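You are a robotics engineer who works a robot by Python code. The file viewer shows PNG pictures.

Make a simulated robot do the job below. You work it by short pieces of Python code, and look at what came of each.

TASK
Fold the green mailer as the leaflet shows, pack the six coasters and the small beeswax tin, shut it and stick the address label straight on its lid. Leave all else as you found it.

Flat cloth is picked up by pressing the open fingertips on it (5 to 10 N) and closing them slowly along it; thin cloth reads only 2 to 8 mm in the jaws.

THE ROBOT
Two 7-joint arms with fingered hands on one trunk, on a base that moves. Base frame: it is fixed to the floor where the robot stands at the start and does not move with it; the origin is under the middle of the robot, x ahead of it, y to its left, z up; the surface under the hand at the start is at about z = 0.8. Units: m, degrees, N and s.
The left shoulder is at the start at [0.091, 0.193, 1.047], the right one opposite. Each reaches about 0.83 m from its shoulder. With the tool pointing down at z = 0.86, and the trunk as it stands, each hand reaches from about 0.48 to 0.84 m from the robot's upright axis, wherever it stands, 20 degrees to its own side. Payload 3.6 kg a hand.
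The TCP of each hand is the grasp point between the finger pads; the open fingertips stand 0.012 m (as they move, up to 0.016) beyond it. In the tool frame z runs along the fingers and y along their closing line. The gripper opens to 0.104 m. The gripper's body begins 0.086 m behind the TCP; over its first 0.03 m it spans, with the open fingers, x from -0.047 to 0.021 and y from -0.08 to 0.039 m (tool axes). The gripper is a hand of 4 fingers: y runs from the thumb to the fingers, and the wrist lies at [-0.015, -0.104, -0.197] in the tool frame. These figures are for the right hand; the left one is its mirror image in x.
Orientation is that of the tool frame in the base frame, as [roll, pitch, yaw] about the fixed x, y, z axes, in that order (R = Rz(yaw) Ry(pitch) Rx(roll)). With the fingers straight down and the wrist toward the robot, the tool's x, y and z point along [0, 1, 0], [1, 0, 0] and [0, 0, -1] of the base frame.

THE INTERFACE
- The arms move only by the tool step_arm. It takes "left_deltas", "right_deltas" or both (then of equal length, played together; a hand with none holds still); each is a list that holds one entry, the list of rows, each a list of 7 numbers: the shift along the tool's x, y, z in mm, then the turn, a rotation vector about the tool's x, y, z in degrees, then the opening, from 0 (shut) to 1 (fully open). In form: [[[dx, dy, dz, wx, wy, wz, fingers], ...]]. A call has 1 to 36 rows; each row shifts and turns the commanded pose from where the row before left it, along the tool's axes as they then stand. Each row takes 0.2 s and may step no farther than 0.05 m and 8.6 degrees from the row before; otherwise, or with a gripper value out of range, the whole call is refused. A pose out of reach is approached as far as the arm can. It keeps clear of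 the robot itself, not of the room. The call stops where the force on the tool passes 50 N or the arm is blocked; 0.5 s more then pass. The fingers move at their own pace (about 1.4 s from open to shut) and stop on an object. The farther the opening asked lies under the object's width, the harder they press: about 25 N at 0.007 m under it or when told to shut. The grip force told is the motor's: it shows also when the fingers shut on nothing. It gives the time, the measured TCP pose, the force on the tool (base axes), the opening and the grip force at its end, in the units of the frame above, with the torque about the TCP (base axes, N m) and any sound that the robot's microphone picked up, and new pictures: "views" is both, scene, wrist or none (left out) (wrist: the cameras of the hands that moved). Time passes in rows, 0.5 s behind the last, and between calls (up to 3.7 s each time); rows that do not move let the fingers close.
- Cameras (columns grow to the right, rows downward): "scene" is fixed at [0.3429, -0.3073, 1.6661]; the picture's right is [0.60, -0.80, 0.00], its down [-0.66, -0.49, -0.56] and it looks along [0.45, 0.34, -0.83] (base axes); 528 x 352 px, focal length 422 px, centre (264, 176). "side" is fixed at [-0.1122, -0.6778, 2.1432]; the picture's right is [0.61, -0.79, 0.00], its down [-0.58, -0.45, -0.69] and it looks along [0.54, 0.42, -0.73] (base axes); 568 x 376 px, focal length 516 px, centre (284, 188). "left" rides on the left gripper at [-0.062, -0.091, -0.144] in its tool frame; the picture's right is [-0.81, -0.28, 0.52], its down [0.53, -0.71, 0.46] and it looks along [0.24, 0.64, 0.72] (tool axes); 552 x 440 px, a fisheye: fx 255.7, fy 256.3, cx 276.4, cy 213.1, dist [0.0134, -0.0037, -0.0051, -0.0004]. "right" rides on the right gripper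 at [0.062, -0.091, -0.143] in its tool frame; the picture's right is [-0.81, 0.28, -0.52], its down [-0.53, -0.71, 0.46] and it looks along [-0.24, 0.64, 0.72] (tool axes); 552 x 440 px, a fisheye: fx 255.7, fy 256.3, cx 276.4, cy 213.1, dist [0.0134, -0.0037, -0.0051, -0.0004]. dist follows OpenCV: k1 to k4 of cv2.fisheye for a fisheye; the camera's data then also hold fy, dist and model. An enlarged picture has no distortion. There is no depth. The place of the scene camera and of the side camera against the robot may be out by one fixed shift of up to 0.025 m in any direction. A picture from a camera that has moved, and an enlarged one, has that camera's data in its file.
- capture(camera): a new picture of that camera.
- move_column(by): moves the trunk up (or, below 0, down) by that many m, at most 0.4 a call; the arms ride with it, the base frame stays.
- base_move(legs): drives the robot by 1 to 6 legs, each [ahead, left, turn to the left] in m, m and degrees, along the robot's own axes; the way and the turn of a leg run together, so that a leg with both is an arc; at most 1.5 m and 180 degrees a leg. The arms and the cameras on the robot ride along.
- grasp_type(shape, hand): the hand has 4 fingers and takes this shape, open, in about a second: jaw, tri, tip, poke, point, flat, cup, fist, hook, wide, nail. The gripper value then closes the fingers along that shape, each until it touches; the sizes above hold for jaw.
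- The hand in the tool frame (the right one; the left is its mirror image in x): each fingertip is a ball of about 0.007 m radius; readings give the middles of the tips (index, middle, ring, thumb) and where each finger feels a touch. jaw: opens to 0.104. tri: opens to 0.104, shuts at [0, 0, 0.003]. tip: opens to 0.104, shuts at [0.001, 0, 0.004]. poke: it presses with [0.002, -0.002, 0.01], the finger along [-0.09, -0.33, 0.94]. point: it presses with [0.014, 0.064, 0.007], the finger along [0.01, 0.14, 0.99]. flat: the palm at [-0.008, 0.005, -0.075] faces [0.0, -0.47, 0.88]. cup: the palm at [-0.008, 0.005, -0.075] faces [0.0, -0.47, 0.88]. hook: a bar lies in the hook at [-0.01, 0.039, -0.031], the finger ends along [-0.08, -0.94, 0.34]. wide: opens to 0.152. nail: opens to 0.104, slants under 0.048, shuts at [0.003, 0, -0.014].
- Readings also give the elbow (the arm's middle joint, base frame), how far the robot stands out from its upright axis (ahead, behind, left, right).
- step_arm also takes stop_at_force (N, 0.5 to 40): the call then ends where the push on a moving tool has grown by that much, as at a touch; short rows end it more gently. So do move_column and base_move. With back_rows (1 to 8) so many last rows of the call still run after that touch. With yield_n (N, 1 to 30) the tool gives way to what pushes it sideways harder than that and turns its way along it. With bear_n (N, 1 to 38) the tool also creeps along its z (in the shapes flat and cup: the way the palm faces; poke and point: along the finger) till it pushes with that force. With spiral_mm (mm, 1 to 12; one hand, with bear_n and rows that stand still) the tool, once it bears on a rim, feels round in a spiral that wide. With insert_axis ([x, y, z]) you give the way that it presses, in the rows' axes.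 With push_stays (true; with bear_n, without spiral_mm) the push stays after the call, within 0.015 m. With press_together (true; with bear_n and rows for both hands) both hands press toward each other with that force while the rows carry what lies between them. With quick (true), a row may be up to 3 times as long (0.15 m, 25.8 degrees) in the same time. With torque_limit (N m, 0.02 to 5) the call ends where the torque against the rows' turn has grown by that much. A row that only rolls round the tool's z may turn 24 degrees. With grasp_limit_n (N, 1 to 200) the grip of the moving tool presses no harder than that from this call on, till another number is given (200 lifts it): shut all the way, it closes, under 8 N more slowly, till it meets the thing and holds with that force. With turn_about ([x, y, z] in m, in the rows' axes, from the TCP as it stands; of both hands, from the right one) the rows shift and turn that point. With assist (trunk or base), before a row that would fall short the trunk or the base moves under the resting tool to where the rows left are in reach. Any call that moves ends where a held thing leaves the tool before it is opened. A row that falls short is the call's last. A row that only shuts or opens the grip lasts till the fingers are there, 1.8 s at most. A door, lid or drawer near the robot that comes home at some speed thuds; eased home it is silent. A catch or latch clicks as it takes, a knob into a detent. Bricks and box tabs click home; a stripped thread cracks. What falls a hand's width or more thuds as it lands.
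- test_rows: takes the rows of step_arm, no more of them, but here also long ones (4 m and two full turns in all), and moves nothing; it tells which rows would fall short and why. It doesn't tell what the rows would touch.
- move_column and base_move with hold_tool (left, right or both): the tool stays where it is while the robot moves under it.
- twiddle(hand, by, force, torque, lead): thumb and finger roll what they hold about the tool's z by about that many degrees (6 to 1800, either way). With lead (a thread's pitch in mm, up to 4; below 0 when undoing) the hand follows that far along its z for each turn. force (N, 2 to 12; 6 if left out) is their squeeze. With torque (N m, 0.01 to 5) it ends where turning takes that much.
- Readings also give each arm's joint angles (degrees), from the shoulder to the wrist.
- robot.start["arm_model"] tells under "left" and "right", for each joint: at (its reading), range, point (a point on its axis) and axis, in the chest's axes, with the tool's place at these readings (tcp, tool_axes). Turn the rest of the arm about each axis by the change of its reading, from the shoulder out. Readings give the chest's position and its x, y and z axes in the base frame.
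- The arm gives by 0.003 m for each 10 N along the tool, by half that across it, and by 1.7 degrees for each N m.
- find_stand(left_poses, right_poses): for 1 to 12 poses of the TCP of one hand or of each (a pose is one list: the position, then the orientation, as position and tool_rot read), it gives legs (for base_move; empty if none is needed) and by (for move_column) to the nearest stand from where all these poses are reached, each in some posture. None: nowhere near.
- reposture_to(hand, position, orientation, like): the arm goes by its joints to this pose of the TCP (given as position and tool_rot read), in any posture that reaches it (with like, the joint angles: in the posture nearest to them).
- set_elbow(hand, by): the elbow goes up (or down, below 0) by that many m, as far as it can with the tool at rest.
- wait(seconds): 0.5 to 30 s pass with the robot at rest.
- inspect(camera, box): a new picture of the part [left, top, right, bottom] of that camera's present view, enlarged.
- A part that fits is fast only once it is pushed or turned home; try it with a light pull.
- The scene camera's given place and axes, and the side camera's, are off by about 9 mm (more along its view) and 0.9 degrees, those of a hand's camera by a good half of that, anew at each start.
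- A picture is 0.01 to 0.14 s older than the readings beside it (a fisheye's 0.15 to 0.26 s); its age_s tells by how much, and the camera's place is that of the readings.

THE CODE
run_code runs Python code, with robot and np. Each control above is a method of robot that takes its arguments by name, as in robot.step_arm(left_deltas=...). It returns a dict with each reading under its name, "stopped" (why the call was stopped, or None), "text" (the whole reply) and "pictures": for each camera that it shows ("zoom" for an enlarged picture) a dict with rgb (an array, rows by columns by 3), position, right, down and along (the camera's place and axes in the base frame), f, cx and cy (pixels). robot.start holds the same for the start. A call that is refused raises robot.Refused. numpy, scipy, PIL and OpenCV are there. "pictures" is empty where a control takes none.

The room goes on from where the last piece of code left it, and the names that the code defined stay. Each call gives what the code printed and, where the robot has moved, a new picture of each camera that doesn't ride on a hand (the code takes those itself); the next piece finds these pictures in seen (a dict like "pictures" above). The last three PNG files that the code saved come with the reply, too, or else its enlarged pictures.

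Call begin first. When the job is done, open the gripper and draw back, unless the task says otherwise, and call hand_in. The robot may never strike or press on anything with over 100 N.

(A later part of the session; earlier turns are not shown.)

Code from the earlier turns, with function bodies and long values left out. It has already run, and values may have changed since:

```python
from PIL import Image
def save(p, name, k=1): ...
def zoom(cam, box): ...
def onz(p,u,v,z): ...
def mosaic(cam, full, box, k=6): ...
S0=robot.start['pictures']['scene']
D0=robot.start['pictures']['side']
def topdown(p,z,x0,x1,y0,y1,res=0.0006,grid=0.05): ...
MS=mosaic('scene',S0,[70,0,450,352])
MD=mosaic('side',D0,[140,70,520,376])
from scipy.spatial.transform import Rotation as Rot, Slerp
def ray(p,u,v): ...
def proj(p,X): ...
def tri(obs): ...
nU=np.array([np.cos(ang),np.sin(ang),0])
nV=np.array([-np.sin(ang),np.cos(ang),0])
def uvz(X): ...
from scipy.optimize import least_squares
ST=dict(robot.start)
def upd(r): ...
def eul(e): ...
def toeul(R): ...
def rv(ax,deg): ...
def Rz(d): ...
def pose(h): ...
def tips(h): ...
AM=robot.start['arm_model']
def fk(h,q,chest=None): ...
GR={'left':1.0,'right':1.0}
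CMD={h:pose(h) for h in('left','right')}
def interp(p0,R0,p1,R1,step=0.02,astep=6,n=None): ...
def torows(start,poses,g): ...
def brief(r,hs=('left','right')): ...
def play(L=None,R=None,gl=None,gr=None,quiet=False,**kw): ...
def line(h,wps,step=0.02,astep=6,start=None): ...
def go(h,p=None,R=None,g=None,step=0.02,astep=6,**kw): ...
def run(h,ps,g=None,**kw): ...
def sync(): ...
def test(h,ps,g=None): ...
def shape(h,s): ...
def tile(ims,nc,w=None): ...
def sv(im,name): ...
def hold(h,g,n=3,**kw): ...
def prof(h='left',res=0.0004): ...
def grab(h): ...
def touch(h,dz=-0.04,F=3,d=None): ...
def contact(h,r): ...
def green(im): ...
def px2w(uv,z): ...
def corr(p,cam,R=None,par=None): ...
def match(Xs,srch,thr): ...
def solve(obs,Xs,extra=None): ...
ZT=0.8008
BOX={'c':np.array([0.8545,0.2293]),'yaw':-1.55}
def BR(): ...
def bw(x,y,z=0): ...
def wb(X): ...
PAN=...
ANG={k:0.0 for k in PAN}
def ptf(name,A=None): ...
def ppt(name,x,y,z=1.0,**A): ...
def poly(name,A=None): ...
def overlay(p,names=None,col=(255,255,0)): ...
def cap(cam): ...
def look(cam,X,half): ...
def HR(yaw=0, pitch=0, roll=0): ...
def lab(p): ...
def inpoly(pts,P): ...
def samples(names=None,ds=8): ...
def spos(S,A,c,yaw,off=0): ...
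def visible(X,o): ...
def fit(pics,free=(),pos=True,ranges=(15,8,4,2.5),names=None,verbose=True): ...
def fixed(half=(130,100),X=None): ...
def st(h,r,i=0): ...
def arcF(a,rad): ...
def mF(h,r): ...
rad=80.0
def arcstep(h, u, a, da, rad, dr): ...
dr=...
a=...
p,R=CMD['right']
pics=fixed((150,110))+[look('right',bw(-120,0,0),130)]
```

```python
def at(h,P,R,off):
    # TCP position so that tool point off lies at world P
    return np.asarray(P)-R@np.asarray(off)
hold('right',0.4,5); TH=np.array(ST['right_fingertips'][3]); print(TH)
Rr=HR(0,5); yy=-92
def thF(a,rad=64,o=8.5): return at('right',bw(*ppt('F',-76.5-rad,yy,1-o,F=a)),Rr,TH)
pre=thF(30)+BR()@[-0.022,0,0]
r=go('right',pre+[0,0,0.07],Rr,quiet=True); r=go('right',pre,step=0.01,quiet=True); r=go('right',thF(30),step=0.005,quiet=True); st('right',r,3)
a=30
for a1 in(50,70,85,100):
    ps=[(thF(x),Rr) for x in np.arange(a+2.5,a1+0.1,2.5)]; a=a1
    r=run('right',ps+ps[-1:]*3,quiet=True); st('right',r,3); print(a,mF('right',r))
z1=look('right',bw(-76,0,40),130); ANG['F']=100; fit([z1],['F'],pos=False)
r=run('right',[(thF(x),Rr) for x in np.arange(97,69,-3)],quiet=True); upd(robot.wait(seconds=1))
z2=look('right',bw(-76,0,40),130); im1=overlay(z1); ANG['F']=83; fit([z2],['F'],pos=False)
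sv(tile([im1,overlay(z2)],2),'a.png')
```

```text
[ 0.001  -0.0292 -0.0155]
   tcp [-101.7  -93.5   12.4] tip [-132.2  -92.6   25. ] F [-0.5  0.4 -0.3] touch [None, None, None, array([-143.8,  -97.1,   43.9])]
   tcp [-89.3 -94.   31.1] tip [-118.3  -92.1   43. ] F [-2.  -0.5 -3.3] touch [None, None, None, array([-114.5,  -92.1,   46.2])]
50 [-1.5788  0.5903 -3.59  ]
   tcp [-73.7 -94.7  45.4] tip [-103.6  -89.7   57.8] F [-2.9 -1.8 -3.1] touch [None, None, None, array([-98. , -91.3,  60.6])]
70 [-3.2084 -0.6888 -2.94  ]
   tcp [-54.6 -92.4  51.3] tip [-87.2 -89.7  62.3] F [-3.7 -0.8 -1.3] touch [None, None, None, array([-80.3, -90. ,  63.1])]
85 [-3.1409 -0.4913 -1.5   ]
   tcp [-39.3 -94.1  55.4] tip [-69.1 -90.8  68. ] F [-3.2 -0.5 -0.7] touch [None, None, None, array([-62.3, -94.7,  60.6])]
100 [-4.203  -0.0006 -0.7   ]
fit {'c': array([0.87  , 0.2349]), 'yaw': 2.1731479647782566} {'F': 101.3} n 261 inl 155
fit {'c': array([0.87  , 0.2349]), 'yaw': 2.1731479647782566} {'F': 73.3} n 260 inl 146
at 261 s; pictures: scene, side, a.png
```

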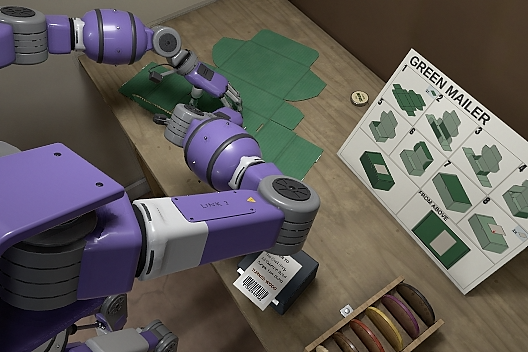

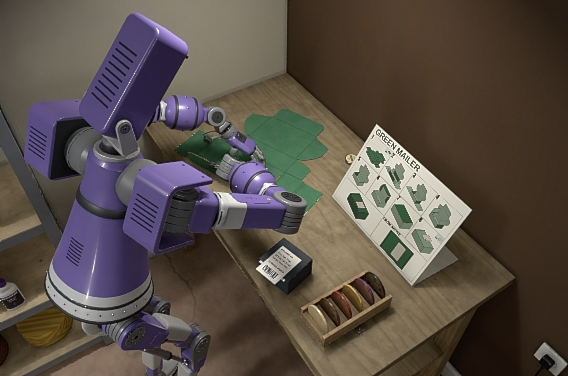

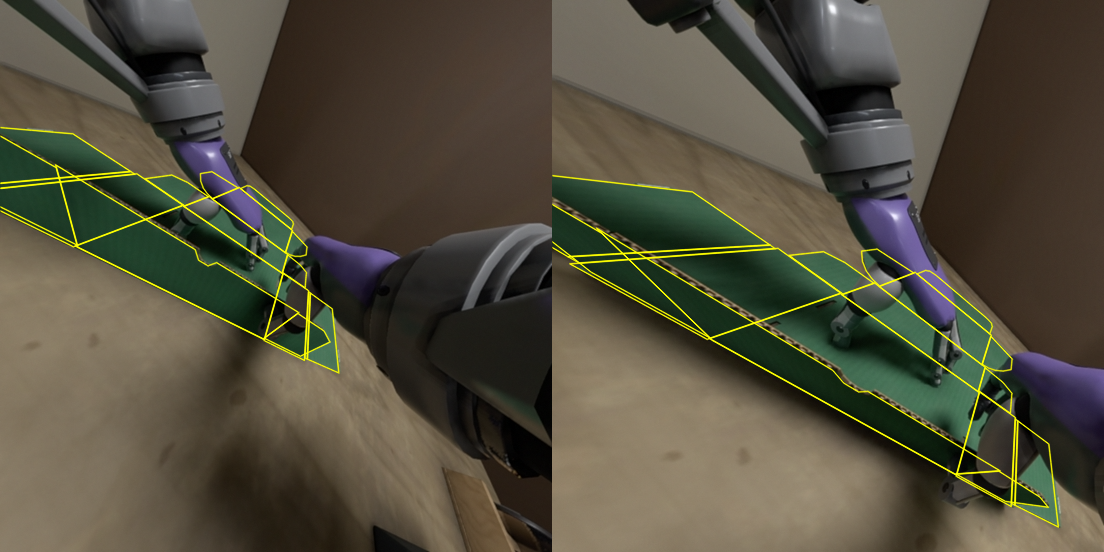

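```python
r=run('right',[(thF(x),Rr) for x in (66,62)],quiet=True)
def unpress(h,dz=0.02):
    CMD[h]=pose(h); p,R=CMD[h]; r=go(h,p+[0,0,dz],step=0.004,quiet=True); CMD[h]=pose(h)
def press(h,P,R,F,hi=60,start=22):
    go(h,P+[0,0,hi/1000],R,quiet=True); go(h,P+[0,0,start/1000],quiet=True)
    p,R=CMD[h]; r=run(h,line(h,[(p+[0,0,-0.03],R)],0.002),stop_at_force=3,quiet=True) if 0 else touch(h,-0.03)
    r=run(h,[CMD[h]]*8,bear_n=F,push_stays=True,quiet=True); return r
unpress('left')
_run=run
def touch(h,dz=-0.04,F=3,d=None):
    p,R=CMD[h]; d=np.array([0,0,dz]) if d is None else np.array(d)
    ps=line(h,[(p+d,R)],max(0.002,np.linalg.norm(d)/35))
    r=upd(robot.step_arm(**{h+'_deltas':[torows(CMD[h],ps,GR[h])]},stop_at_force=F)); CMD[h]=pose(h)
    if not r['stopped']: print('  no touch')
    return r
r=press('left',bw(32,25,0),HR(-78,0),20,35); st('left',r)
fit(fixed((150,110))+[look('right',bw(-76,0,40),130)],['F'])
ps=[(thF(x),Rr) for x in np.arange(66,118.1,2)]
r=run('right',ps+ps[-1:]*3,quiet=True); st('right',r,3)
z1=look('right',bw(-76,0,40),130); ANG['F']=118; fit([z1],['F'],pos=False)
r=run('right',[(thF(x),Rr) for x in np.arange(115,69,-3)],quiet=True); upd(robot.wait(seconds=1))
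z2=look('right',bw(-76,0,40),130); im1=overlay(z1); ANG['F']=87; fit([z2],['F'],pos=False)
sv(tile([im1,overlay(z2)],2),'a.png')
```

```text
tcp [32.9 23.1 12. ] tip [ 38.6 -33.1   9.9] F [-4.2  5.1 19.4] touch [None, array([ 53.8, -34.9,   2.3]), None, array([20.9, 82.1,  2.2])]
fit {'c': array([0.8696, 0.2342]), 'yaw': 2.293079917480298} {'F': 68.3} n 877 inl 533
   tcp [-20.1 -93.6  51.4] tip [-50.8 -91.   63.2] F [-4.  -0.2  1.2] touch [None, None, None, array([-45.1, -93.5,  55.8])]
fit {'c': array([0.8696, 0.2342]), 'yaw': 2.293079917480298} {'F': 118.5} n 262 inl 145
fit {'c': array([0.8696, 0.2342]), 'yaw': 2.293079917480298} {'F': 82.6} n 256 inl 152
at 283 s; pictures: scene, side, a.png
```

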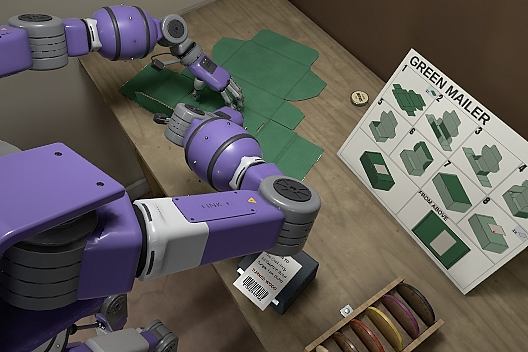

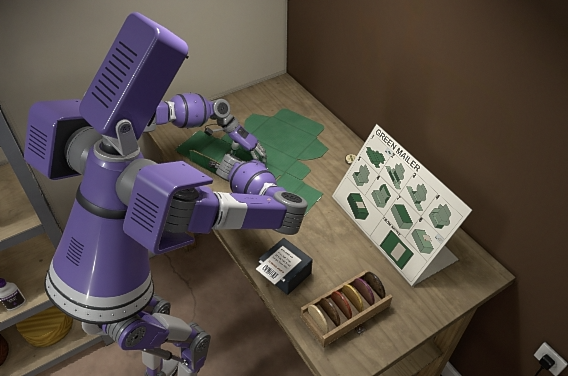

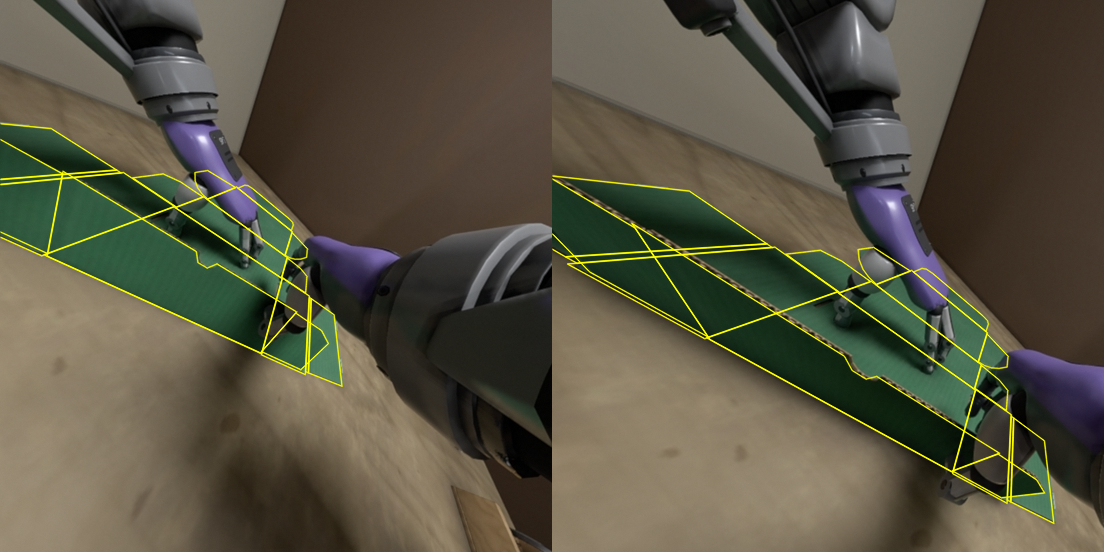

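```python
ps=[(thF(x),Rr) for x in np.arange(74,125.1,3)]
r=run('right',ps+ps[-1:]*3,quiet=True); st('right',r,3)
z1=look('right',bw(-76,0,40),130); ANG['F']=125; fit([z1],['F'],pos=False)
r=run('right',[(thF(x),Rr) for x in np.arange(122,69,-3)],quiet=True)
p,R=CMD['right']; go('right',p+[-0.01,0,0.06],quiet=True); go('right',bw(-130,-200,150),HR(20,0),quiet=True)
unpress('left'); go('left',bw(0,200,160),HR(-50,0),quiet=True)
ANG['F']=88; pics=fixed((150,110))+[look('right',bw(-76,0,40),130),look('left',bw(-76,0,40),130)]; fit(pics,['F','Fl','Fr'])
sv(tile([overlay(p) for p in pics],2),'a.png')
```

```text
tcp [-12.6 -93.1  47.6] tip [-42.5 -90.8  59.1] F [-3.4  0.3  1.3] touch [None, None, None, array([-35.7, -95.4,  52.1])]
fit {'c': array([0.8696, 0.2342]), 'yaw': 2.293079917480298} {'F': 126.9} n 263 inl 149
fit {'c': array([0.8707, 0.2336]), 'yaw': 2.403353773231711} {'F': 83.1, 'Fl': -1.4, 'Fr': 5.0} n 1089 inl 730
at 302 s; pictures: scene, side, a.png
```

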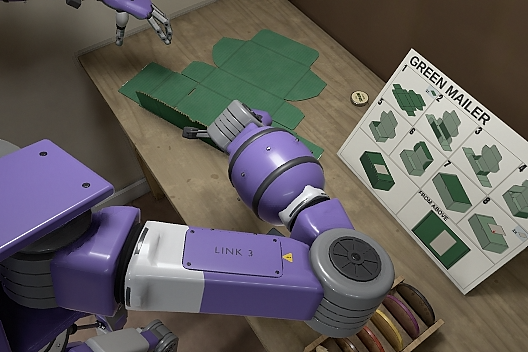

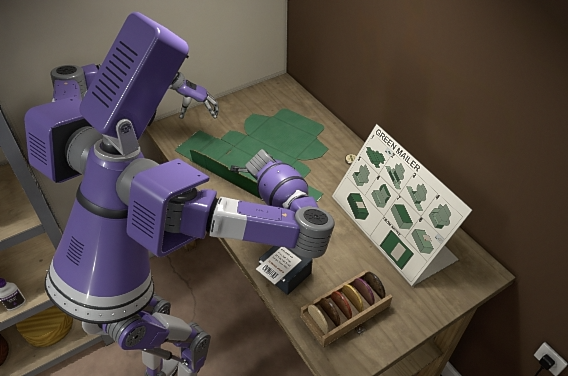

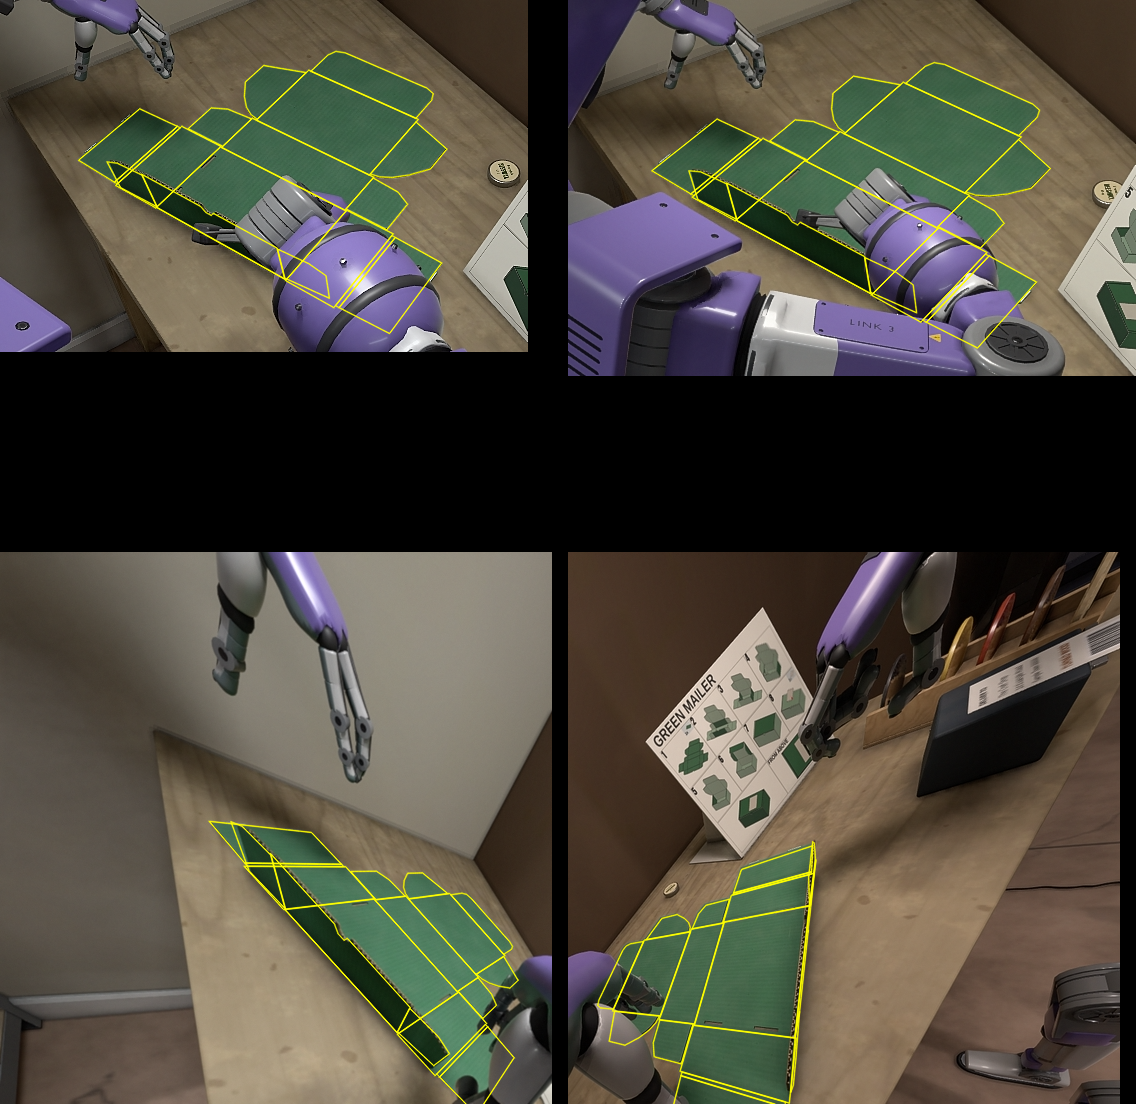

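```python
ANG['Fl']=ANG['Fr']=0; ANG['F']=85
def ik(h,p,R,q0=None):
    q0=np.array(ST[h+'_joint angles'] if q0 is None else q0,float); rg=np.array(AM[h]['range'])
    def f(q):
        a,B_,_=fk(h,q); return np.concatenate([(a-p)*1000,np.degrees(Rot.from_matrix(R.T@B_).as_rotvec())*3,(q-q0)*0.03])
    s=least_squares(f,np.clip(q0,rg[:,0]+.01,rg[:,1]-.01),bounds=(rg[:,0],rg[:,1]),max_nfev=40)
    return s.x,np.linalg.norm(s.fun[:6])
def body(h,p=None,R=None,elbow=None):
    if p is None: p,R=pose(h); elbow=np.array(ST[h+'_elbow'])
    if elbow is None: elbow=fk(h,ik(h,p,R)[0])[2][3]
    m=np.array([1 if h=='right' else -1,1,1]); T=lambda v:p+R@(np.array(v)*m); S=[]
    W=T([-0.015,-0.104,-0.197])
    S.append(('wrist',W,0.052))
    for t in(0.5,1): S.append(('flange',W+(T([-0.015,-0.058,-0.137])-W)*t,0.034))
    for t in np.linspace(0,1,4):
        for x in(-0.027,0.002): S.append(('palm',T([x,-0.04+0.07*t,-0.122+0.036*t]),0.017))
    S.append(('thenar',T([0.004,-0.03,-0.075]),0.02))
    S.append(('cam',T([0.068,-0.098,-0.155]),0.025)); S.append(('cam',T([0.03,-0.1,-0.16]),0.015))
    for t,r_ in((0.25,0.055),(0.42,0.075),(0.58,0.072),(0.78,0.05),(1,0.07)): S.append(('forearm' if t<1 else 'elbow',W+(elbow-W)*t,r_))
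    return S
def cloud(A=None,ds=10):
    out=[];nm=[]
    for n in PAN:
        P=np.array(PAN[n][3],float); g=np.array([(x,y) for x in np.arange(P[:,0].min(),P[:,0].max(),ds) for y in np.arange(P[:,1].min(),P[:,1].max(),ds)]); g=g[inpoly(g,P)]
        e=np.concatenate([np.linspace(P[i],P[(i+1)%len(P)],int(np.linalg.norm(P[i]-P[(i+1)%len(P)])/5)+2) for i in range(len(P))])
        g=np.concatenate([g,e]); R,t=ptf(n,{**ANG,**(A or {})}); out.append(np.c_[g,np.ones(len(g))]@R.T+t); nm+=[n]*len(g)
    X=np.concatenate(out); return np.array([BOX['c'][0],BOX['c'][1],ZT])+X@BR().T/1000,np.array(nm)
# fixed surroundings as points
cMS=corr(MS,'scene'); cMD=corr(MD,'side'); cS0=corr(S0,'scene'); cD0=corr(D0,'side')
LF=[tri([(cS0,412,48.5),(cD0,376.5,124.3)])[0],tri([(cS0,336.6,154.5),(cD0,332,196.5)])[0],tri([(cS0,464.5,295),(cD0,412.3,286.3)])[0]]
print('leaflet TL,BL,BR',LF)
env=[LF[1]+(LF[0]-LF[1])*a+(LF[2]-LF[1])*b for a in np.linspace(0,1,25) for b in np.linspace(0,1,35)]; envn=['leaflet']*len(env)
e=[[0.28,0.57,z] for z in np.arange(0.7,1.8,0.02)]; env+=e; envn+=['shelf']*len(e)
e=[nU*u+nV*0.95+[0,0,z] for u in np.arange(0.1,1.2,0.03) for z in np.arange(0.8,1.5,0.03)]; env+=e; envn+=['wall']*len(e)
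e=[[x,y,0.87] for x in np.arange(0.50,0.68,0.015) for y in np.arange(-0.2,-0.06,0.015)]; env+=e; envn+=['block']*len(e)
ENV=(np.array(env),np.array(envn))
def clear(h,p=None,R=None,A=None,C=None,lim=0.025,elbow=None):
    X,nm=cloud(A) if C is None else C; X=np.concatenate([X,ENV[0]]); nm=np.concatenate([nm,ENV[1]]); res={}
    for n,c,r_ in body(h,p,R,elbow):
        d=np.linalg.norm(X-c,axis=1)-r_; i=d.argmin()
        if d[i]<lim: res[n+'-'+nm[i]]=min(res.get(n+'-'+nm[i],99),int(d[i]*1000))
        if c[2]-r_-ZT<lim and c@nU>0.52-r_: res[n+'-table']=int((c[2]-r_-ZT)*1000)
    return res
r=upd(robot.move_column(by=-0.08)); sync(); print(ST['chest position'],pose('left')[0],pose('right')[0])
go('right',bw(-150,-200,150),quiet=True); go('left',bw(10,100,150),HR(-78,0),quiet=True)
r=press('left',bw(15,10,0),HR(-78,0),6,120); st('left',r); print(clear('left'),ST['left_elbow'])
p,R=CMD['left']; r=run('left',line('left',[(p+[-0.06,0.0,0],Rz(-2)@R)],0.004),bear_n=6,quiet=True); st('left',r)
unpress('left'); go('left',CMD['left'][0]+[0,0.02,0.1],quiet=True); go('left',CMD['left'][0]+[0,0.12,0.02],quiet=True)
BOX['c']=BOX['c']+[-0.058,0]; BOX['yaw']-=2
pics=fixed((150,110))+[look('right',bw(0,0,40),130),look('left',bw(-30,0,40),130)]; fit(pics,['F'])
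sv(tile([overlay(p) for p in pics],2),'a.png')
```

```text
leaflet TL,BL,BR [array([ 1.0922, -0.1385,  1.0677]), array([ 0.9519, -0.0861,  0.8109]), array([ 0.8073, -0.4745,  0.8017])]
[0.3682, 0.1698, 1.1712] [0.8596 0.4347 0.882 ] [0.7518 0.0296 0.8721]
   tcp [16.6  9.4 13.3] tip [ 22.7 -46.7  10.3] F [-0.5  1.9  6.1] touch [None, array([ 39.2, -48.4,   1.8]), None, None]
{} [0.6209, 0.4862, 0.9991]
   tcp [-42.   12.1  13.8] tip [-37.4 -44.   10.6] F [0.9 0.9 6.6] touch [None, array([-22.2, -45.8,   3.9]), None, None]
fit {'c': array([0.8021, 0.2327]), 'yaw': 1.1843750339100831} {'F': 103.7} n 309 inl 175
at 323 s; pictures: scene, side, a.png
```

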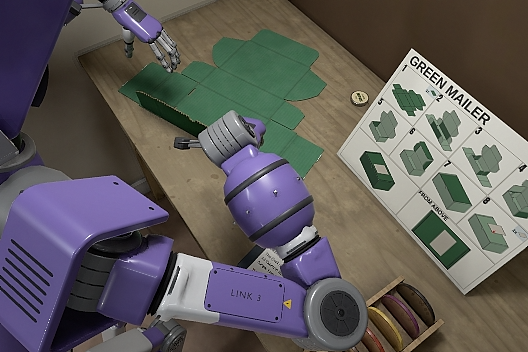

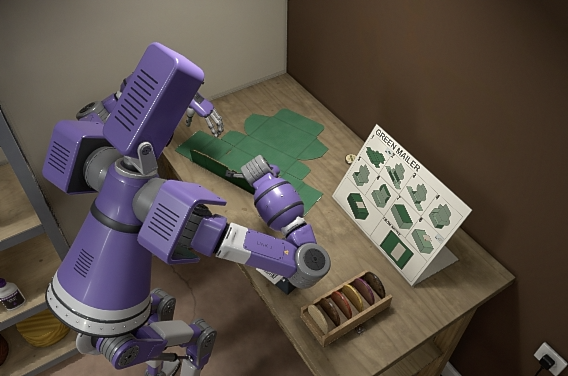

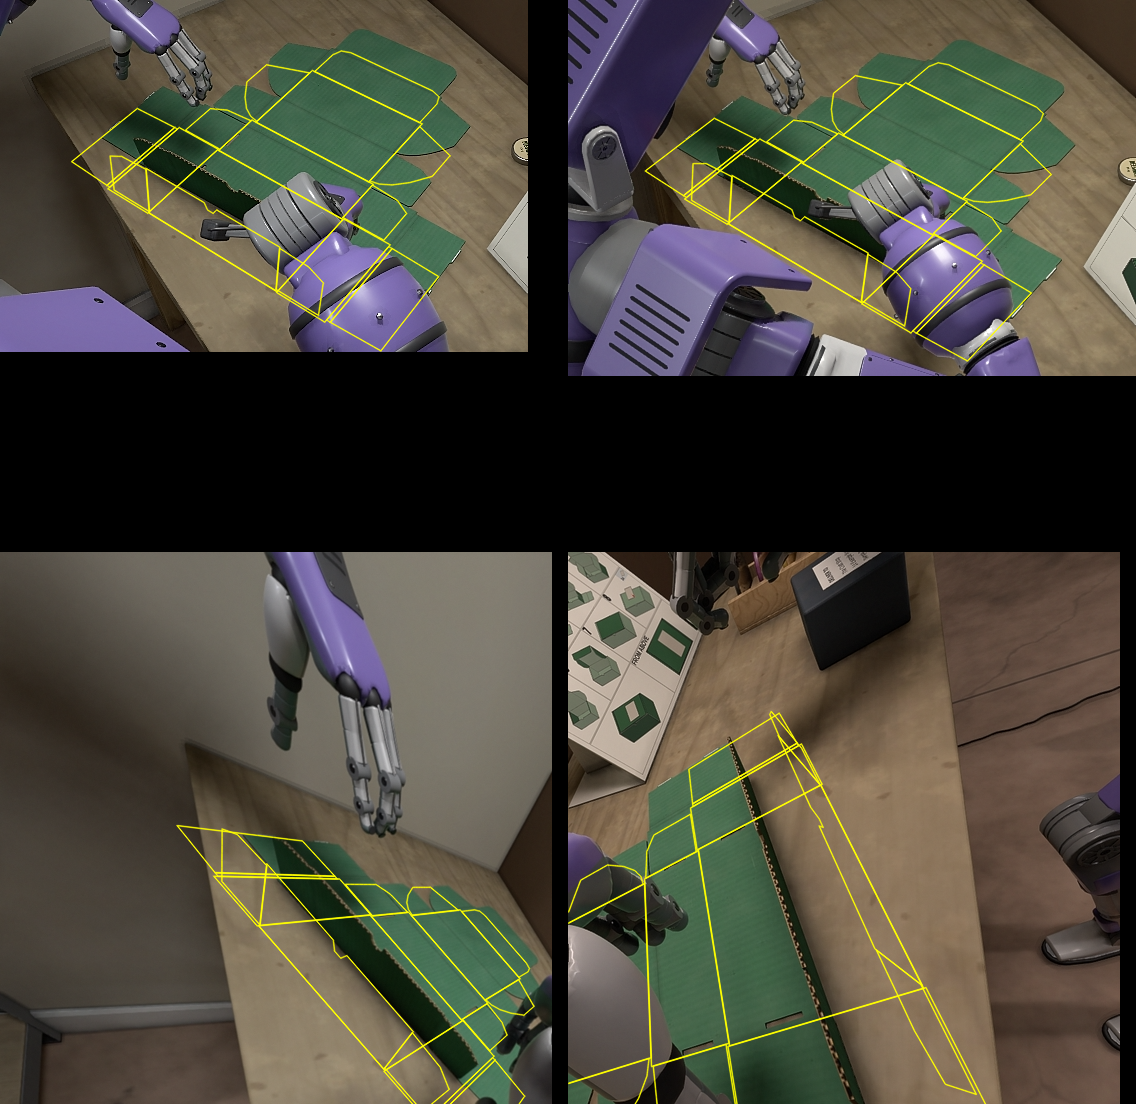

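```python
BOX.update(c=np.array([0.8707,0.2336]),yaw=2.4); ANG['F']=85; fit(pics,['F'])
shape('right','jaw'); hold('right',0.4,5); print(ST['right_fingertips'])
Rr=HR(0,4)
P=bw(*ppt('F',-76.5-58,-35))
go('right',P+[0,-0.03,0.09],Rr,quiet=True); go('right',P+[0,0,0.05],quiet=True); r=go('right',P,step=0.01); 
r=hold('right',0.0,2,grasp_limit_n=14); st('right',r); print(ST['right_gripper_width'],ST['right_finger_force'],ST['right_fingertips'])
p,R=CMD['right']; r=run('right',line('right',[(p+[-0.06,0.005,0.001],Rz(-2)@R)],0.004)); st('right',r)
BOX['c']=BOX['c']+[-0.06,0.004]; BOX['yaw']-=2
pics=fixed((150,110))+[look('right',bw(0,0,40),130),look('left',bw(-30,0,40),130)]; fit(pics,['F'])
sv(tile([overlay(p) for p in pics],2),'a.png')
```

```text
fit {'c': array([0.8703, 0.2338]), 'yaw': 2.3585543267790805} {'F': 83.3} n 1277 inl 784
[[0.0056, 0.0281, 0.0039], [-0.0108, 0.028, 0.0042], [-0.0276, 0.0298, -0.0001], [-0.0004, -0.0286, 0.0023]]
  right p [0.7878, 0.195, 0.8595] e [176.1, -0.4, 92.6] F [-1.1, 0.6, -1.0] w 0.0412 gf 0.1 q [77.6, 19.9, -70.2, 117.3, 15.1, -99.3, 72.4]
  >> ["right joints allow a turn about the tool's z of: [20.0, -240.0]"]
   tcp [-84.1 -35.3  58.4] tip [-78.8 -28.3  54.5] F [0.1 1.3 0.5] touch [array([-83.6, -27.7,  54.4]), array([-84.4, -46.4,  55.3]), array([-84.3, -62.9,  58.8]), array([-86.7, -35.7,  55.1])]
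0.0 14.3 [[0.007, 0.0051, 0.0043], [-0.0114, 0.0051, 0.0021], [-0.0285, 0.0053, -0.0003], [-0.001, -0.0074, 0.0023]]
  right p [0.728, 0.1992, 0.8594] e [176.3, -0.1, 90.6] F [-0.5, 0.3, 0.4] w 0.0 gf 13.9 q [74.1, 18.0, -74.0, 126.0, 10.3, -109.6, 78.2]
  >> ['right_touch: [[0.0082, 0.0002, 0.0038], [-0.0102, -0.0013, 0.0032], [-0.0277, -0.0023, -0.0006], [0.0012, -0.0038, 0.0023]]', "right joints allow a turn about the tool's z of: [10.0, -260.0]"]
   tcp [-143.6  -28.7   58.6] tip [-139.2  -20.9   55.4] F [-0.5  0.3  0.4] touch [array([-142.9,  -20.5,   54.8]), array([-145. ,  -38.8,   55.3]), array([-146.8,  -56.3,   59. ]), array([-147.2,  -27.4,   56.1])]
fit {'c': array([0.807 , 0.2355]), 'yaw': -1.6687399549012747} {'F': 87.4} n 874 inl 532
at 337 s; pictures: scene, side, a.png
```

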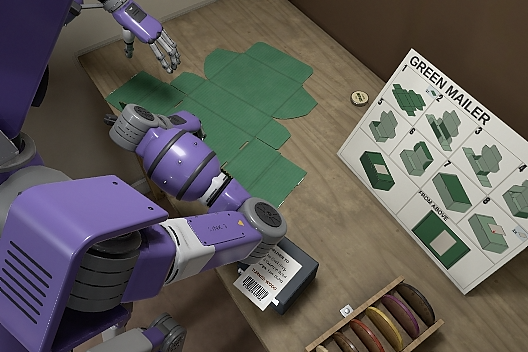

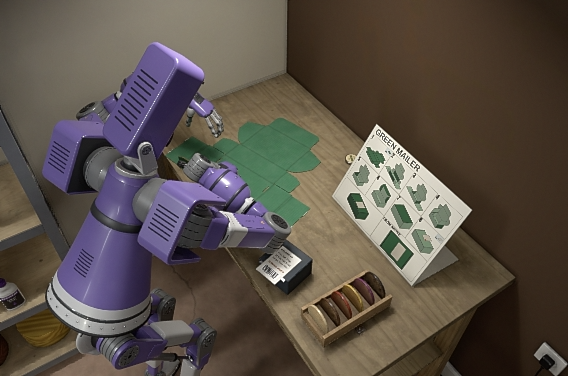

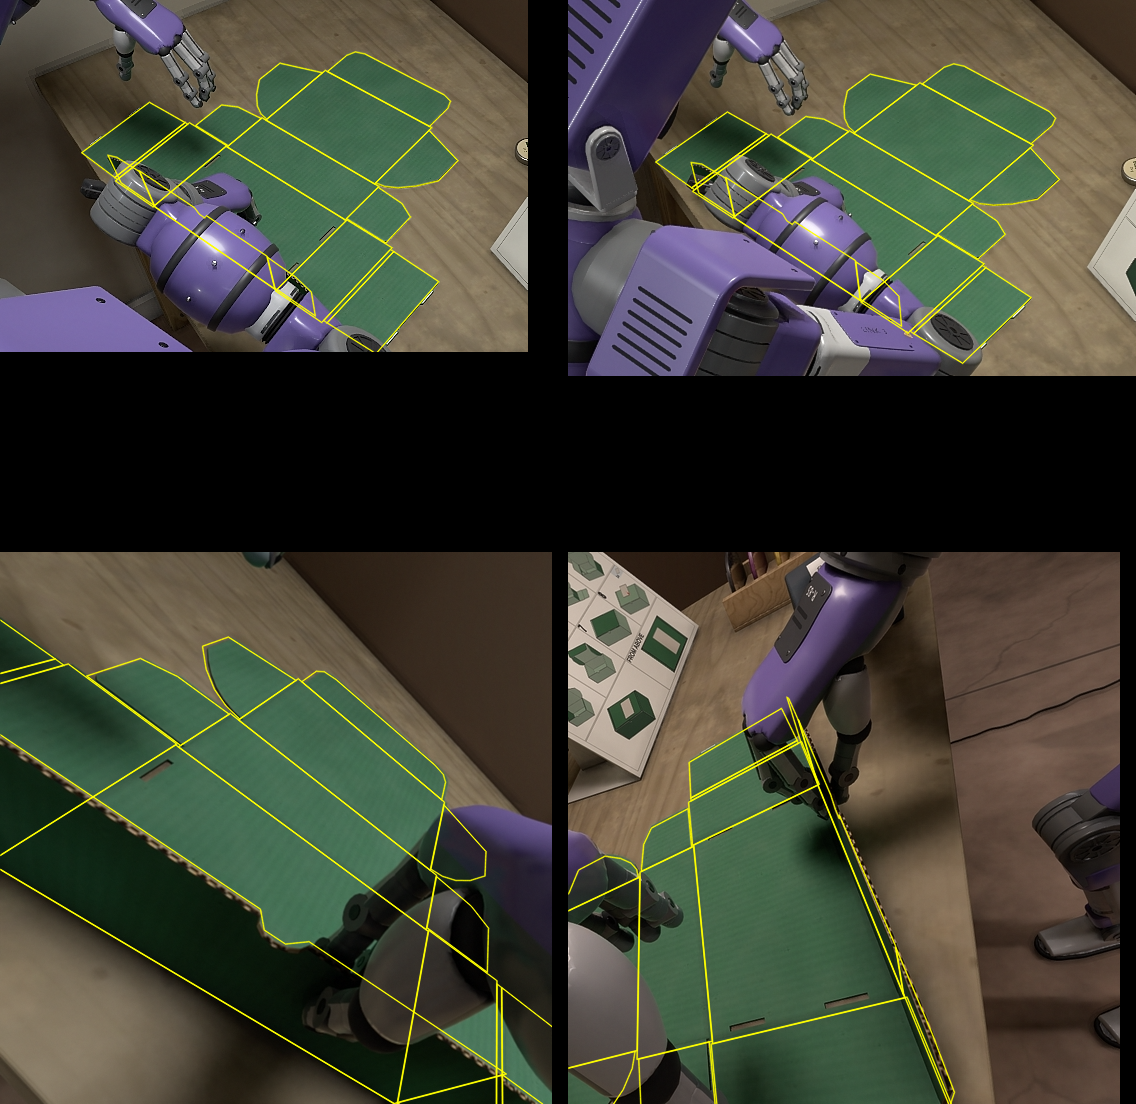

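```python
print(ST['right_elbow'],ST['left_elbow'])
r=upd(robot.move_column(by=0.04,hold_tool='both')); sync(); print(ST['chest position'],ST['right_elbow'],ST['left_elbow']); brief(r)
r=upd(robot.set_elbow(hand='right',by=0.08)); print(ST['right_elbow']); brief(r,['right']); sync()
def rotabout(pose_,P,ax,deg,frac=1.0):
    p,R=pose_; Q=rv(ax,deg); return P+Q@(p-P), rv(ax,deg*frac)@R
hingeB=bw(76.5,0,1); axy=BR()@[0,1,0]
ps=[rotabout(CMD['right'],hingeB,axy,a,0.7) for a in np.arange(2,44.1,2)]
print(test('right',ps))
Rl=HR(-85,15); Pl=bw(112,70,12)
print(test('left',line('left',[(Pl+[0,0,0.1],Rl),(Pl,Rl)],1,90)))
X,nm=cloud(); m=np.isin(nm,['base','F','Fl','Fr','Sl','Sr','Rl','Rr','Il','Ir'])
for a in(20,44):
    X2=X.copy(); X2[m]=hingeB+(X[m]-hingeB)@rv(axy,a).T
    print(a,clear('left',Pl,Rl,C=(X2,nm),lim=0.05))
print(ik('left',Pl,Rl),fk('left',ik('left',Pl,Rl)[0])[2][3])
```

```text
[0.6131, -0.0916, 0.9539] [0.5615, 0.5976, 1.0577]
[0.3567, 0.1689, 1.2127] [0.5958, -0.0983, 0.9898] [0.5528, 0.588, 1.0844]
  left p [0.8254, 0.3836, 0.9492] e [-179.8, 0.1, 12.6] F [0.4, 0.3, -0.4] w 0.1032 gf 0.0 q [76.0, 49.9, -42.0, 90.5, 93.4, -81.1, -49.4]
  right p [0.7285, 0.1981, 0.8591] e [176.3, -0.1, 90.6] F [0.5, -0.6, 3.6] w 0.0 gf 14.0 q [69.0, 19.9, -77.6, 120.9, 7.6, -101.9, 79.9]
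  >> ['right_touch: [[0.0064, -0.0008, 0.005], [-0.01, -0.0005, 0.0027], [-0.0271, -0.0019, 0.0005], [0.0013, -0.0028, 0.0031]]']
[0.6462, -0.1062, 1.066]
  right p [0.7284, 0.1983, 0.859] e [176.3, -0.1, 90.6] F [0.1, -0.6, 0.3] w 0.0 gf 13.6 q [88.1, 20.8, -96.5, 120.8, 20.2, -97.0, 99.1]
  >> ['right_touch: [[0.0061, 0.0004, 0.0044], [-0.0099, -0.0011, 0.0022], [-0.0261, -0.0004, -0.0005], [-0.0005, -0.0032, 0.0024]]']
every row is in reach
right fingertips at the last pose, as now bent (base frame): [[0.813, 0.202, 0.946], [0.814, 0.186, 0.946], [0.814, 0.169, 0.949], [0.802, 0.196, 0.952]]
left hand would fall short: row 2 (row 2: the arm is stretched; short by 0.007 m and 0.0 degrees; the last pose is in reach with the trunk moved by -0.1 m; with assist the robot looks for a place from which the rows are in reach)
left fingertips at the last pose, as now bent (base frame): [[0.919, 0.246, 0.826], [0.936, 0.245, 0.825], [0.952, 0.247, 0.828], [0.918, 0.36, 0.796]]
20 {'forearm-Fl': 35}
44 {'cam-Fl': 6, 'forearm-Fl': -9}
(array([  87.3275,   12.7518,  -40.8682,   13.8587,   96.4973,  -79.8519, -104.1072]), np.float64(1.4269371731234022)) [0.658  0.4149 1.0816]
at 340 s; pictures: scene, side
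```

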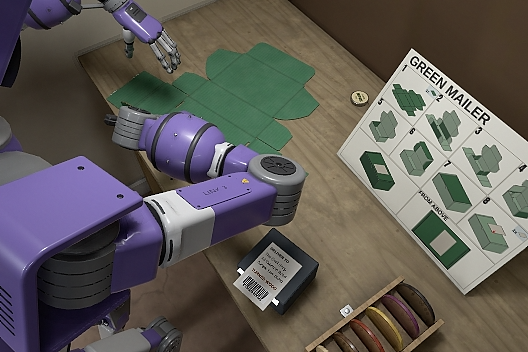

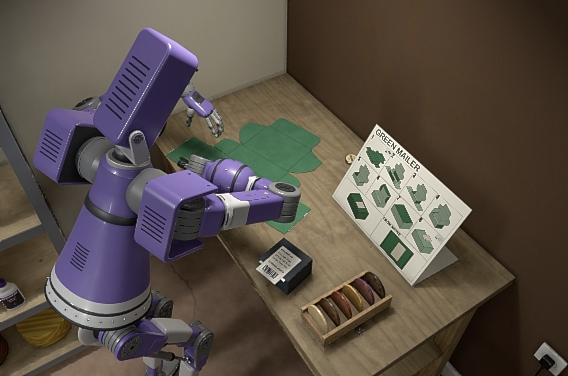

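```python
r=upd(robot.base_move(legs=[[0.06,0.04,0]],hold_tool='both')); sync(); brief(r); print(ST['robot x, y, heading'],ST['chest position'],ST['right_elbow'],ST['left_elbow'])
pics=fixed((150,110))+[look('right',bw(0,0,40),130),look('left',bw(-30,0,40),130)]; fit(pics,['F'])
hingeB=bw(76.5,0,1); axy=BR()@[0,1,0]
ps=[rotabout(CMD['right'],hingeB,axy,a,0.7) for a in np.arange(2,44.1,2)]
print(test('right',ps))
X,nm=cloud(); m=np.isin(nm,['base','F','Fl','Fr','Sl','Sr','Rl','Rr','Il','Ir'])
for yw,pt,ro in[(-85,15,0),(-90,0,0),(-90,5,-10),(-95,10,0)]:
    Rl=HR(yw,pt,ro); Pl=bw(112,70,12); q=ik('left',Pl,Rl)
    X2=X.copy(); X2[m]=hingeB+(X[m]-hingeB)@rv(axy,42).T
    print(yw,pt,ro,clear('left',Pl,Rl,C=(X2,nm),lim=0.05),q,fk('left',q[0])[2][3])
```

```text
left p [0.8242, 0.3826, 0.9491] e [-179.7, 0.1, 12.8] F [0.7, 0.3, 0.3] w 0.1032 gf 0.0 q [69.4, 54.6, -41.5, 108.7, 91.0, -75.9, -37.1]
  right p [0.7267, 0.1981, 0.8604] e [176.3, -0.1, 90.6] F [0.3, -0.8, 1.1] w 0.0 gf 14.1 q [85.7, 27.0, -101.5, 134.6, 15.1, -103.8, 104.3]
  >> ['right_touch: [[0.0065, -0.0007, 0.0029], [-0.0095, -0.0011, 0.003], [-0.0262, -0.0017, 0.0004], [-0.0002, -0.0027, 0.0031]]']
[0.3686, 0.2078, 0.5] [0.4161, 0.2088, 1.2137] [0.688, -0.0957, 1.0594] [0.5859, 0.6452, 1.0806]
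fit {'c': array([0.8059, 0.2319]), 'yaw': -2.197940521538933} {'F': 89.6} n 847 inl 550
every row is in reach
right fingertips at the last pose, as now bent (base frame): [[0.813, 0.202, 0.945], [0.814, 0.185, 0.945], [0.814, 0.168, 0.948], [0.802, 0.195, 0.951]]
-85 15 0 {'cam-Fl': 7, 'forearm-Fl': -4, 'forearm-Il': 25} (array([ 69.1989,  25.7459, -43.0603,  60.5493,  95.6829, -71.4072, -79.195 ]), np.float64(0.05546792243775817)) [0.6497 0.5208 1.0131]
-90 0 0 {'cam-Fl': 6, 'forearm-Fl': -1} (array([ 76.0642,  24.2193, -52.6242,  62.6786,  85.5092, -74.4818, -70.7962]), np.float64(0.04945171310870545)) [0.6723 0.5103 1.035 ]
-90 5 -10 {'cam-Fl': 36, 'forearm-Fl': 1} (array([ 80.5715,  16.7408, -49.4971,  42.1766,  90.983 , -83.6844, -78.8363]), np.float64(0.11297180278941533)) [0.6951 0.4722 1.0492]
-95 10 0 {'cam-Fl': 25, 'forearm-Fl': -6} (array([ 75.2336,  21.7713, -46.825 ,  52.6776,  93.5506, -79.1752, -85.9034]), np.float64(0.07737238924127958)) [0.6741 0.4994 1.031 ]
at 342 s; pictures: scene, side, 493_zoom.png, 495_zoom.png, 497_zoom.png
```

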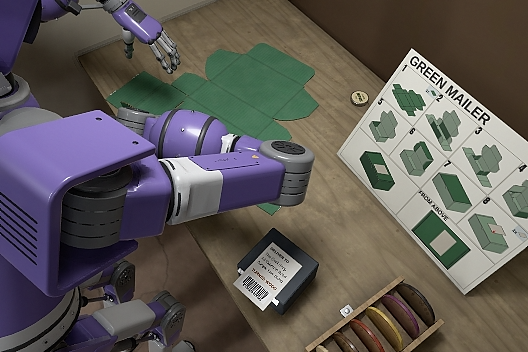

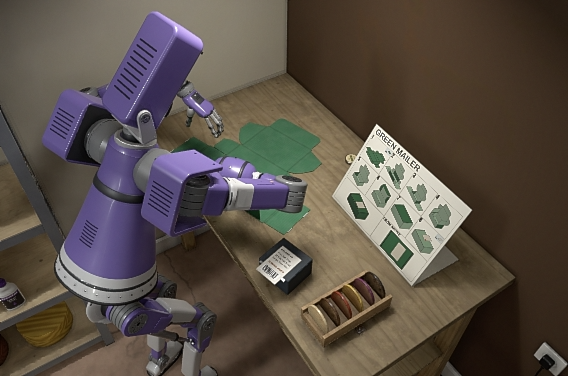

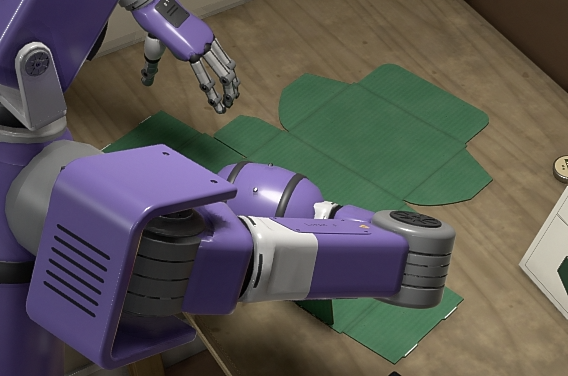

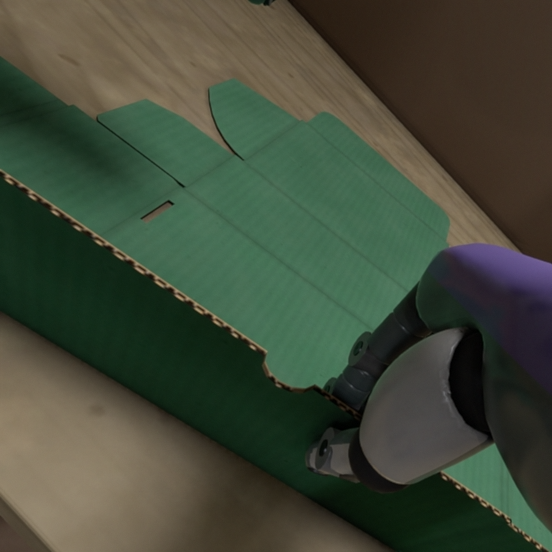

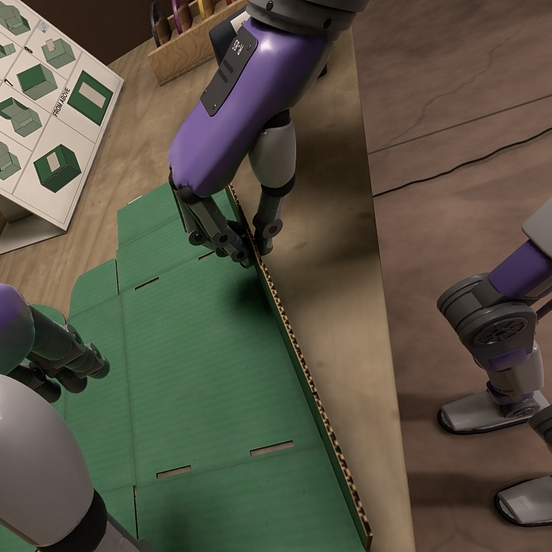

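```python
def blank(): Image.new('RGB',(8,8)).save('a.png')
hold('left',0.0,2,grasp_limit_n=10)
Rl=HR(-90,5,-7)
go('left',bw(108,75,100),Rl,quiet=True)
r=upd(robot.set_elbow(hand='left',by=0.1)); print(ST['left_elbow'])
r=press('left',bw(108,72,0),Rl,22,40); st('left',r); brief(r,['left']); print(ST['left_elbow'])
X2=X.copy(); X2[m]=hingeB+(X[m]-hingeB)@rv(axy,42).T
print(clear('left',C=(X2,nm),lim=0.05))
P0=CMD['right']; a=0
for a1 in (12,24,32):
    ps=[rotabout(P0,hingeB,axy,x,0.7) for x in np.arange(a+2,a1+0.1,2)]; a=a1
    r=run('right',ps+ps[-1:]*2,quiet=True); st('right',r); print(a,mF('right',r),mF('left',r))
sv(tile(fixed((130,100))+[cap('left')],3,500),'a.png')
```

```text
[0.7083, 0.5437, 1.167]
   tcp [108.6  70.4  13.3] tip [102.2  63.3  10.6] F [-0.1  0.9 21.5] touch [None, array([120.8,  71.3,   4.4]), array([139.7,  68.1,   1.1]), array([105.4,  71.7,   6.7])]
  left p [0.9171, 0.2981, 0.8141] e [174.8, 6.5, -3.1] F [-0.1, 0.9, 21.5] w 0.0 gf 9.7 q [97.4, 25.1, -99.9, 50.6, 135.7, -62.2, -85.4]
  >> ['left_mean force: [0.16, 1.13, 18.65]', 'left_still pressing with: 22', 'left_touch: [-, [0.0131, -0.0018, 0.0073], [0.0323, 0.001, 0.0087], [-0.0025, -0.0019, 0.0068]]', 'right_mean force: [0.42, 0.95, 0.75]', 'right_touch: [[0.0022, -0.0014, 0.0041], [-0.0101, 0.0003, 0.0039], [-0.028, -0.0008, 0.0003], [-0.0021, -0.0041, 0.0044]]', "left joints allow a turn about the tool's z of: [20.0, -50.0]"]
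[0.7132, 0.5075, 1.1132]
{'cam-Fl': 24, 'forearm-Fl': 31}
   tcp [-62.2 -37.4  88.9] tip [-59.  -30.4  85. ] F [-0.1 -2.5 -0.9] touch [array([-64.2, -31.6,  85.5]), array([-62.8, -48.5,  85.7]), array([-61.4, -65.1,  88.4]), array([-66.8, -37.5,  85.4])]
12 [-0.6564  0.4151 -1.61  ] [-0.119   1.2764 21.38  ]
   tcp [-41.1 -36.9 118.1] tip [-37.5 -27.3 113.2] F [ 0.1 -0.9 -2.5] touch [array([-42.9, -27.6, 114.3]), array([-41.4, -47.3, 115. ]), array([-39.1, -65.7, 117.3]), array([-45.2, -37.5, 114.4])]
24 [-1.0612 -0.2509 -2.44  ] [ 0.0835  1.7345 21.1   ]
   tcp [-24.7 -36.9 131.5] tip [-21.2 -30.7 125.6] F [-2.   0.4 -1.8] touch [array([-26.7, -31.6, 127.5]), array([-24.7, -48.2, 129.3]), array([-21.8, -65.2, 130.3]), array([-29.2, -37. , 128.6])]
32 [-1.874 -0.192 -1.65 ] [ 0.7061  1.1579 21.03  ]
at 363 s; pictures: scene, side, a.png
```

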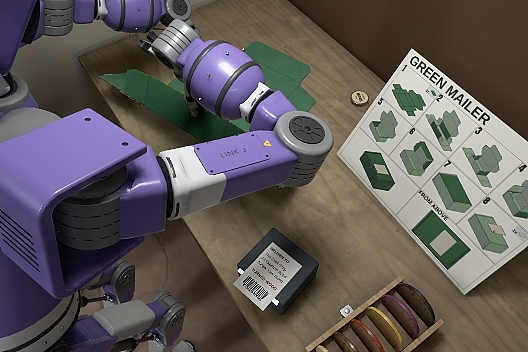

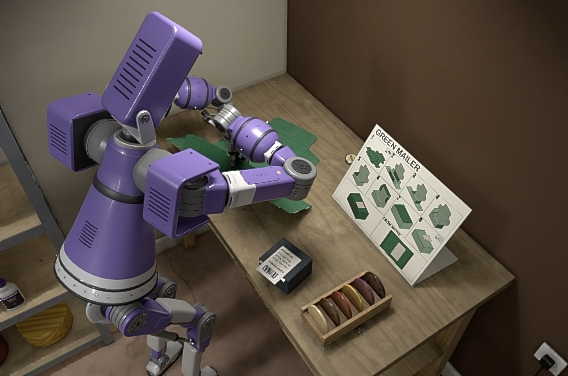

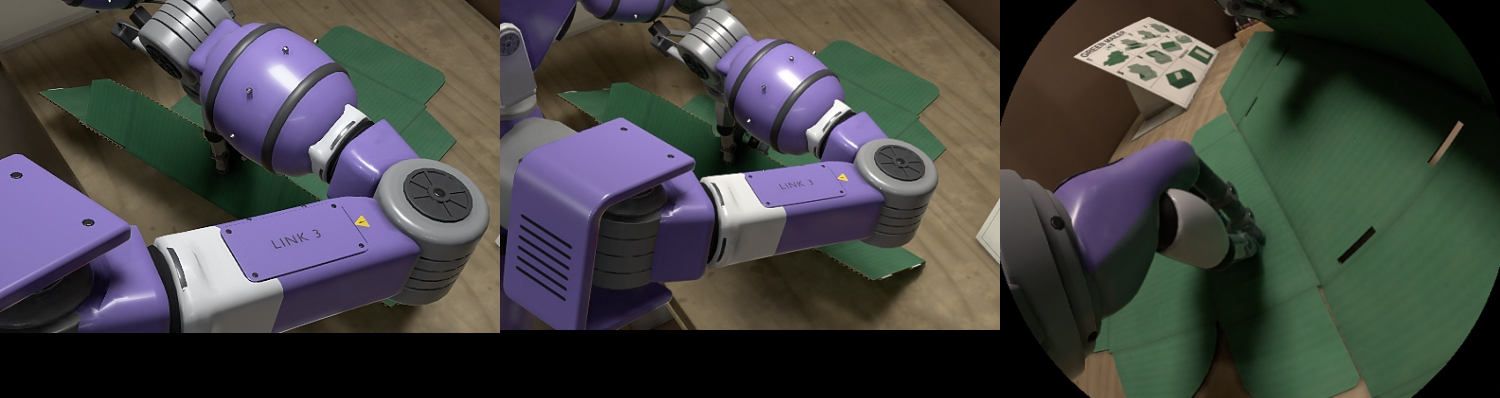

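```python
for a_ in(46,50,54):
    X2=X.copy(); X2[m]=hingeB+(X[m]-hingeB)@rv(axy,a_).T; print(a_,clear('left',C=(X2,nm),lim=0.05))
for a1 in (40,46,50):
    ps=[rotabout(P0,hingeB,axy,x,0.7) for x in np.arange(a+2,a1+0.1,2)]; a=a1
    r=run('right',ps+ps[-1:]*2,quiet=True); st('right',r); print(a,mF('right',r),mF('left',r),r['stopped'])
ps=[rotabout(P0,hingeB,axy,x,0.7) for x in np.arange(a-2,33.9,-2)]; a=34
r=run('right',ps+ps[-1:]*2,quiet=True); print(a,mF('right',r),mF('left',r))
sv(tile(fixed((130,100))+[cap('left')],3,500),'a.png')
```

```text
46 {'cam-Fl': 13, 'forearm-Fl': 24}
50 {'cam-Fl': 2, 'forearm-Fl': 18}
54 {'cam-Fl': -7, 'forearm-Fl': 15}
   tcp [ -4.2 -36.4 144.6] tip [ -1.5 -28.4 138.1] F [-1.5 -0.3 -1.4] touch [array([ -5.4, -29.4, 142.7]), array([ -4.1, -47.2, 143. ]), array([ -1.2, -65. , 144.3]), array([ -9.1, -36.3, 141.8])]
40 [-1.8394  0.4698 -1.6   ] [ 0.8818  1.5349 21.27  ] None
   tcp [ 11.  -36.1 150.9] tip [ 13.2 -28.1 144.2] F [-2.9 -0.3  0.6] touch [array([  9. , -28.9, 148.1]), array([ 10.2, -46.8, 148.3]), array([ 13.9, -64.3, 150.1]), array([  5.9, -36.4, 148.7])]
46 [-2.8025  0.0125 -0.18  ] [ 0.9029  1.7659 21.22  ] None
   tcp [ 21.5 -35.7 157.6] tip [ 23.4 -27.7 150.8] F [-1.6  3.1 -0.7] touch [array([ 20. , -28.9, 155. ]), array([ 21. , -46.8, 156.8]), array([ 24.2, -63.5, 156.5]), array([ 17. , -35.3, 154.5])]
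50 [-2.6908  3.3593 -0.44  ] [ 1.1846  1.2063 20.89  ] None
34 [-1.1564  0.4059 -0.54  ] [ 0.8234  1.7529 21.3   ]
at 369 s; pictures: scene, side, a.png
```

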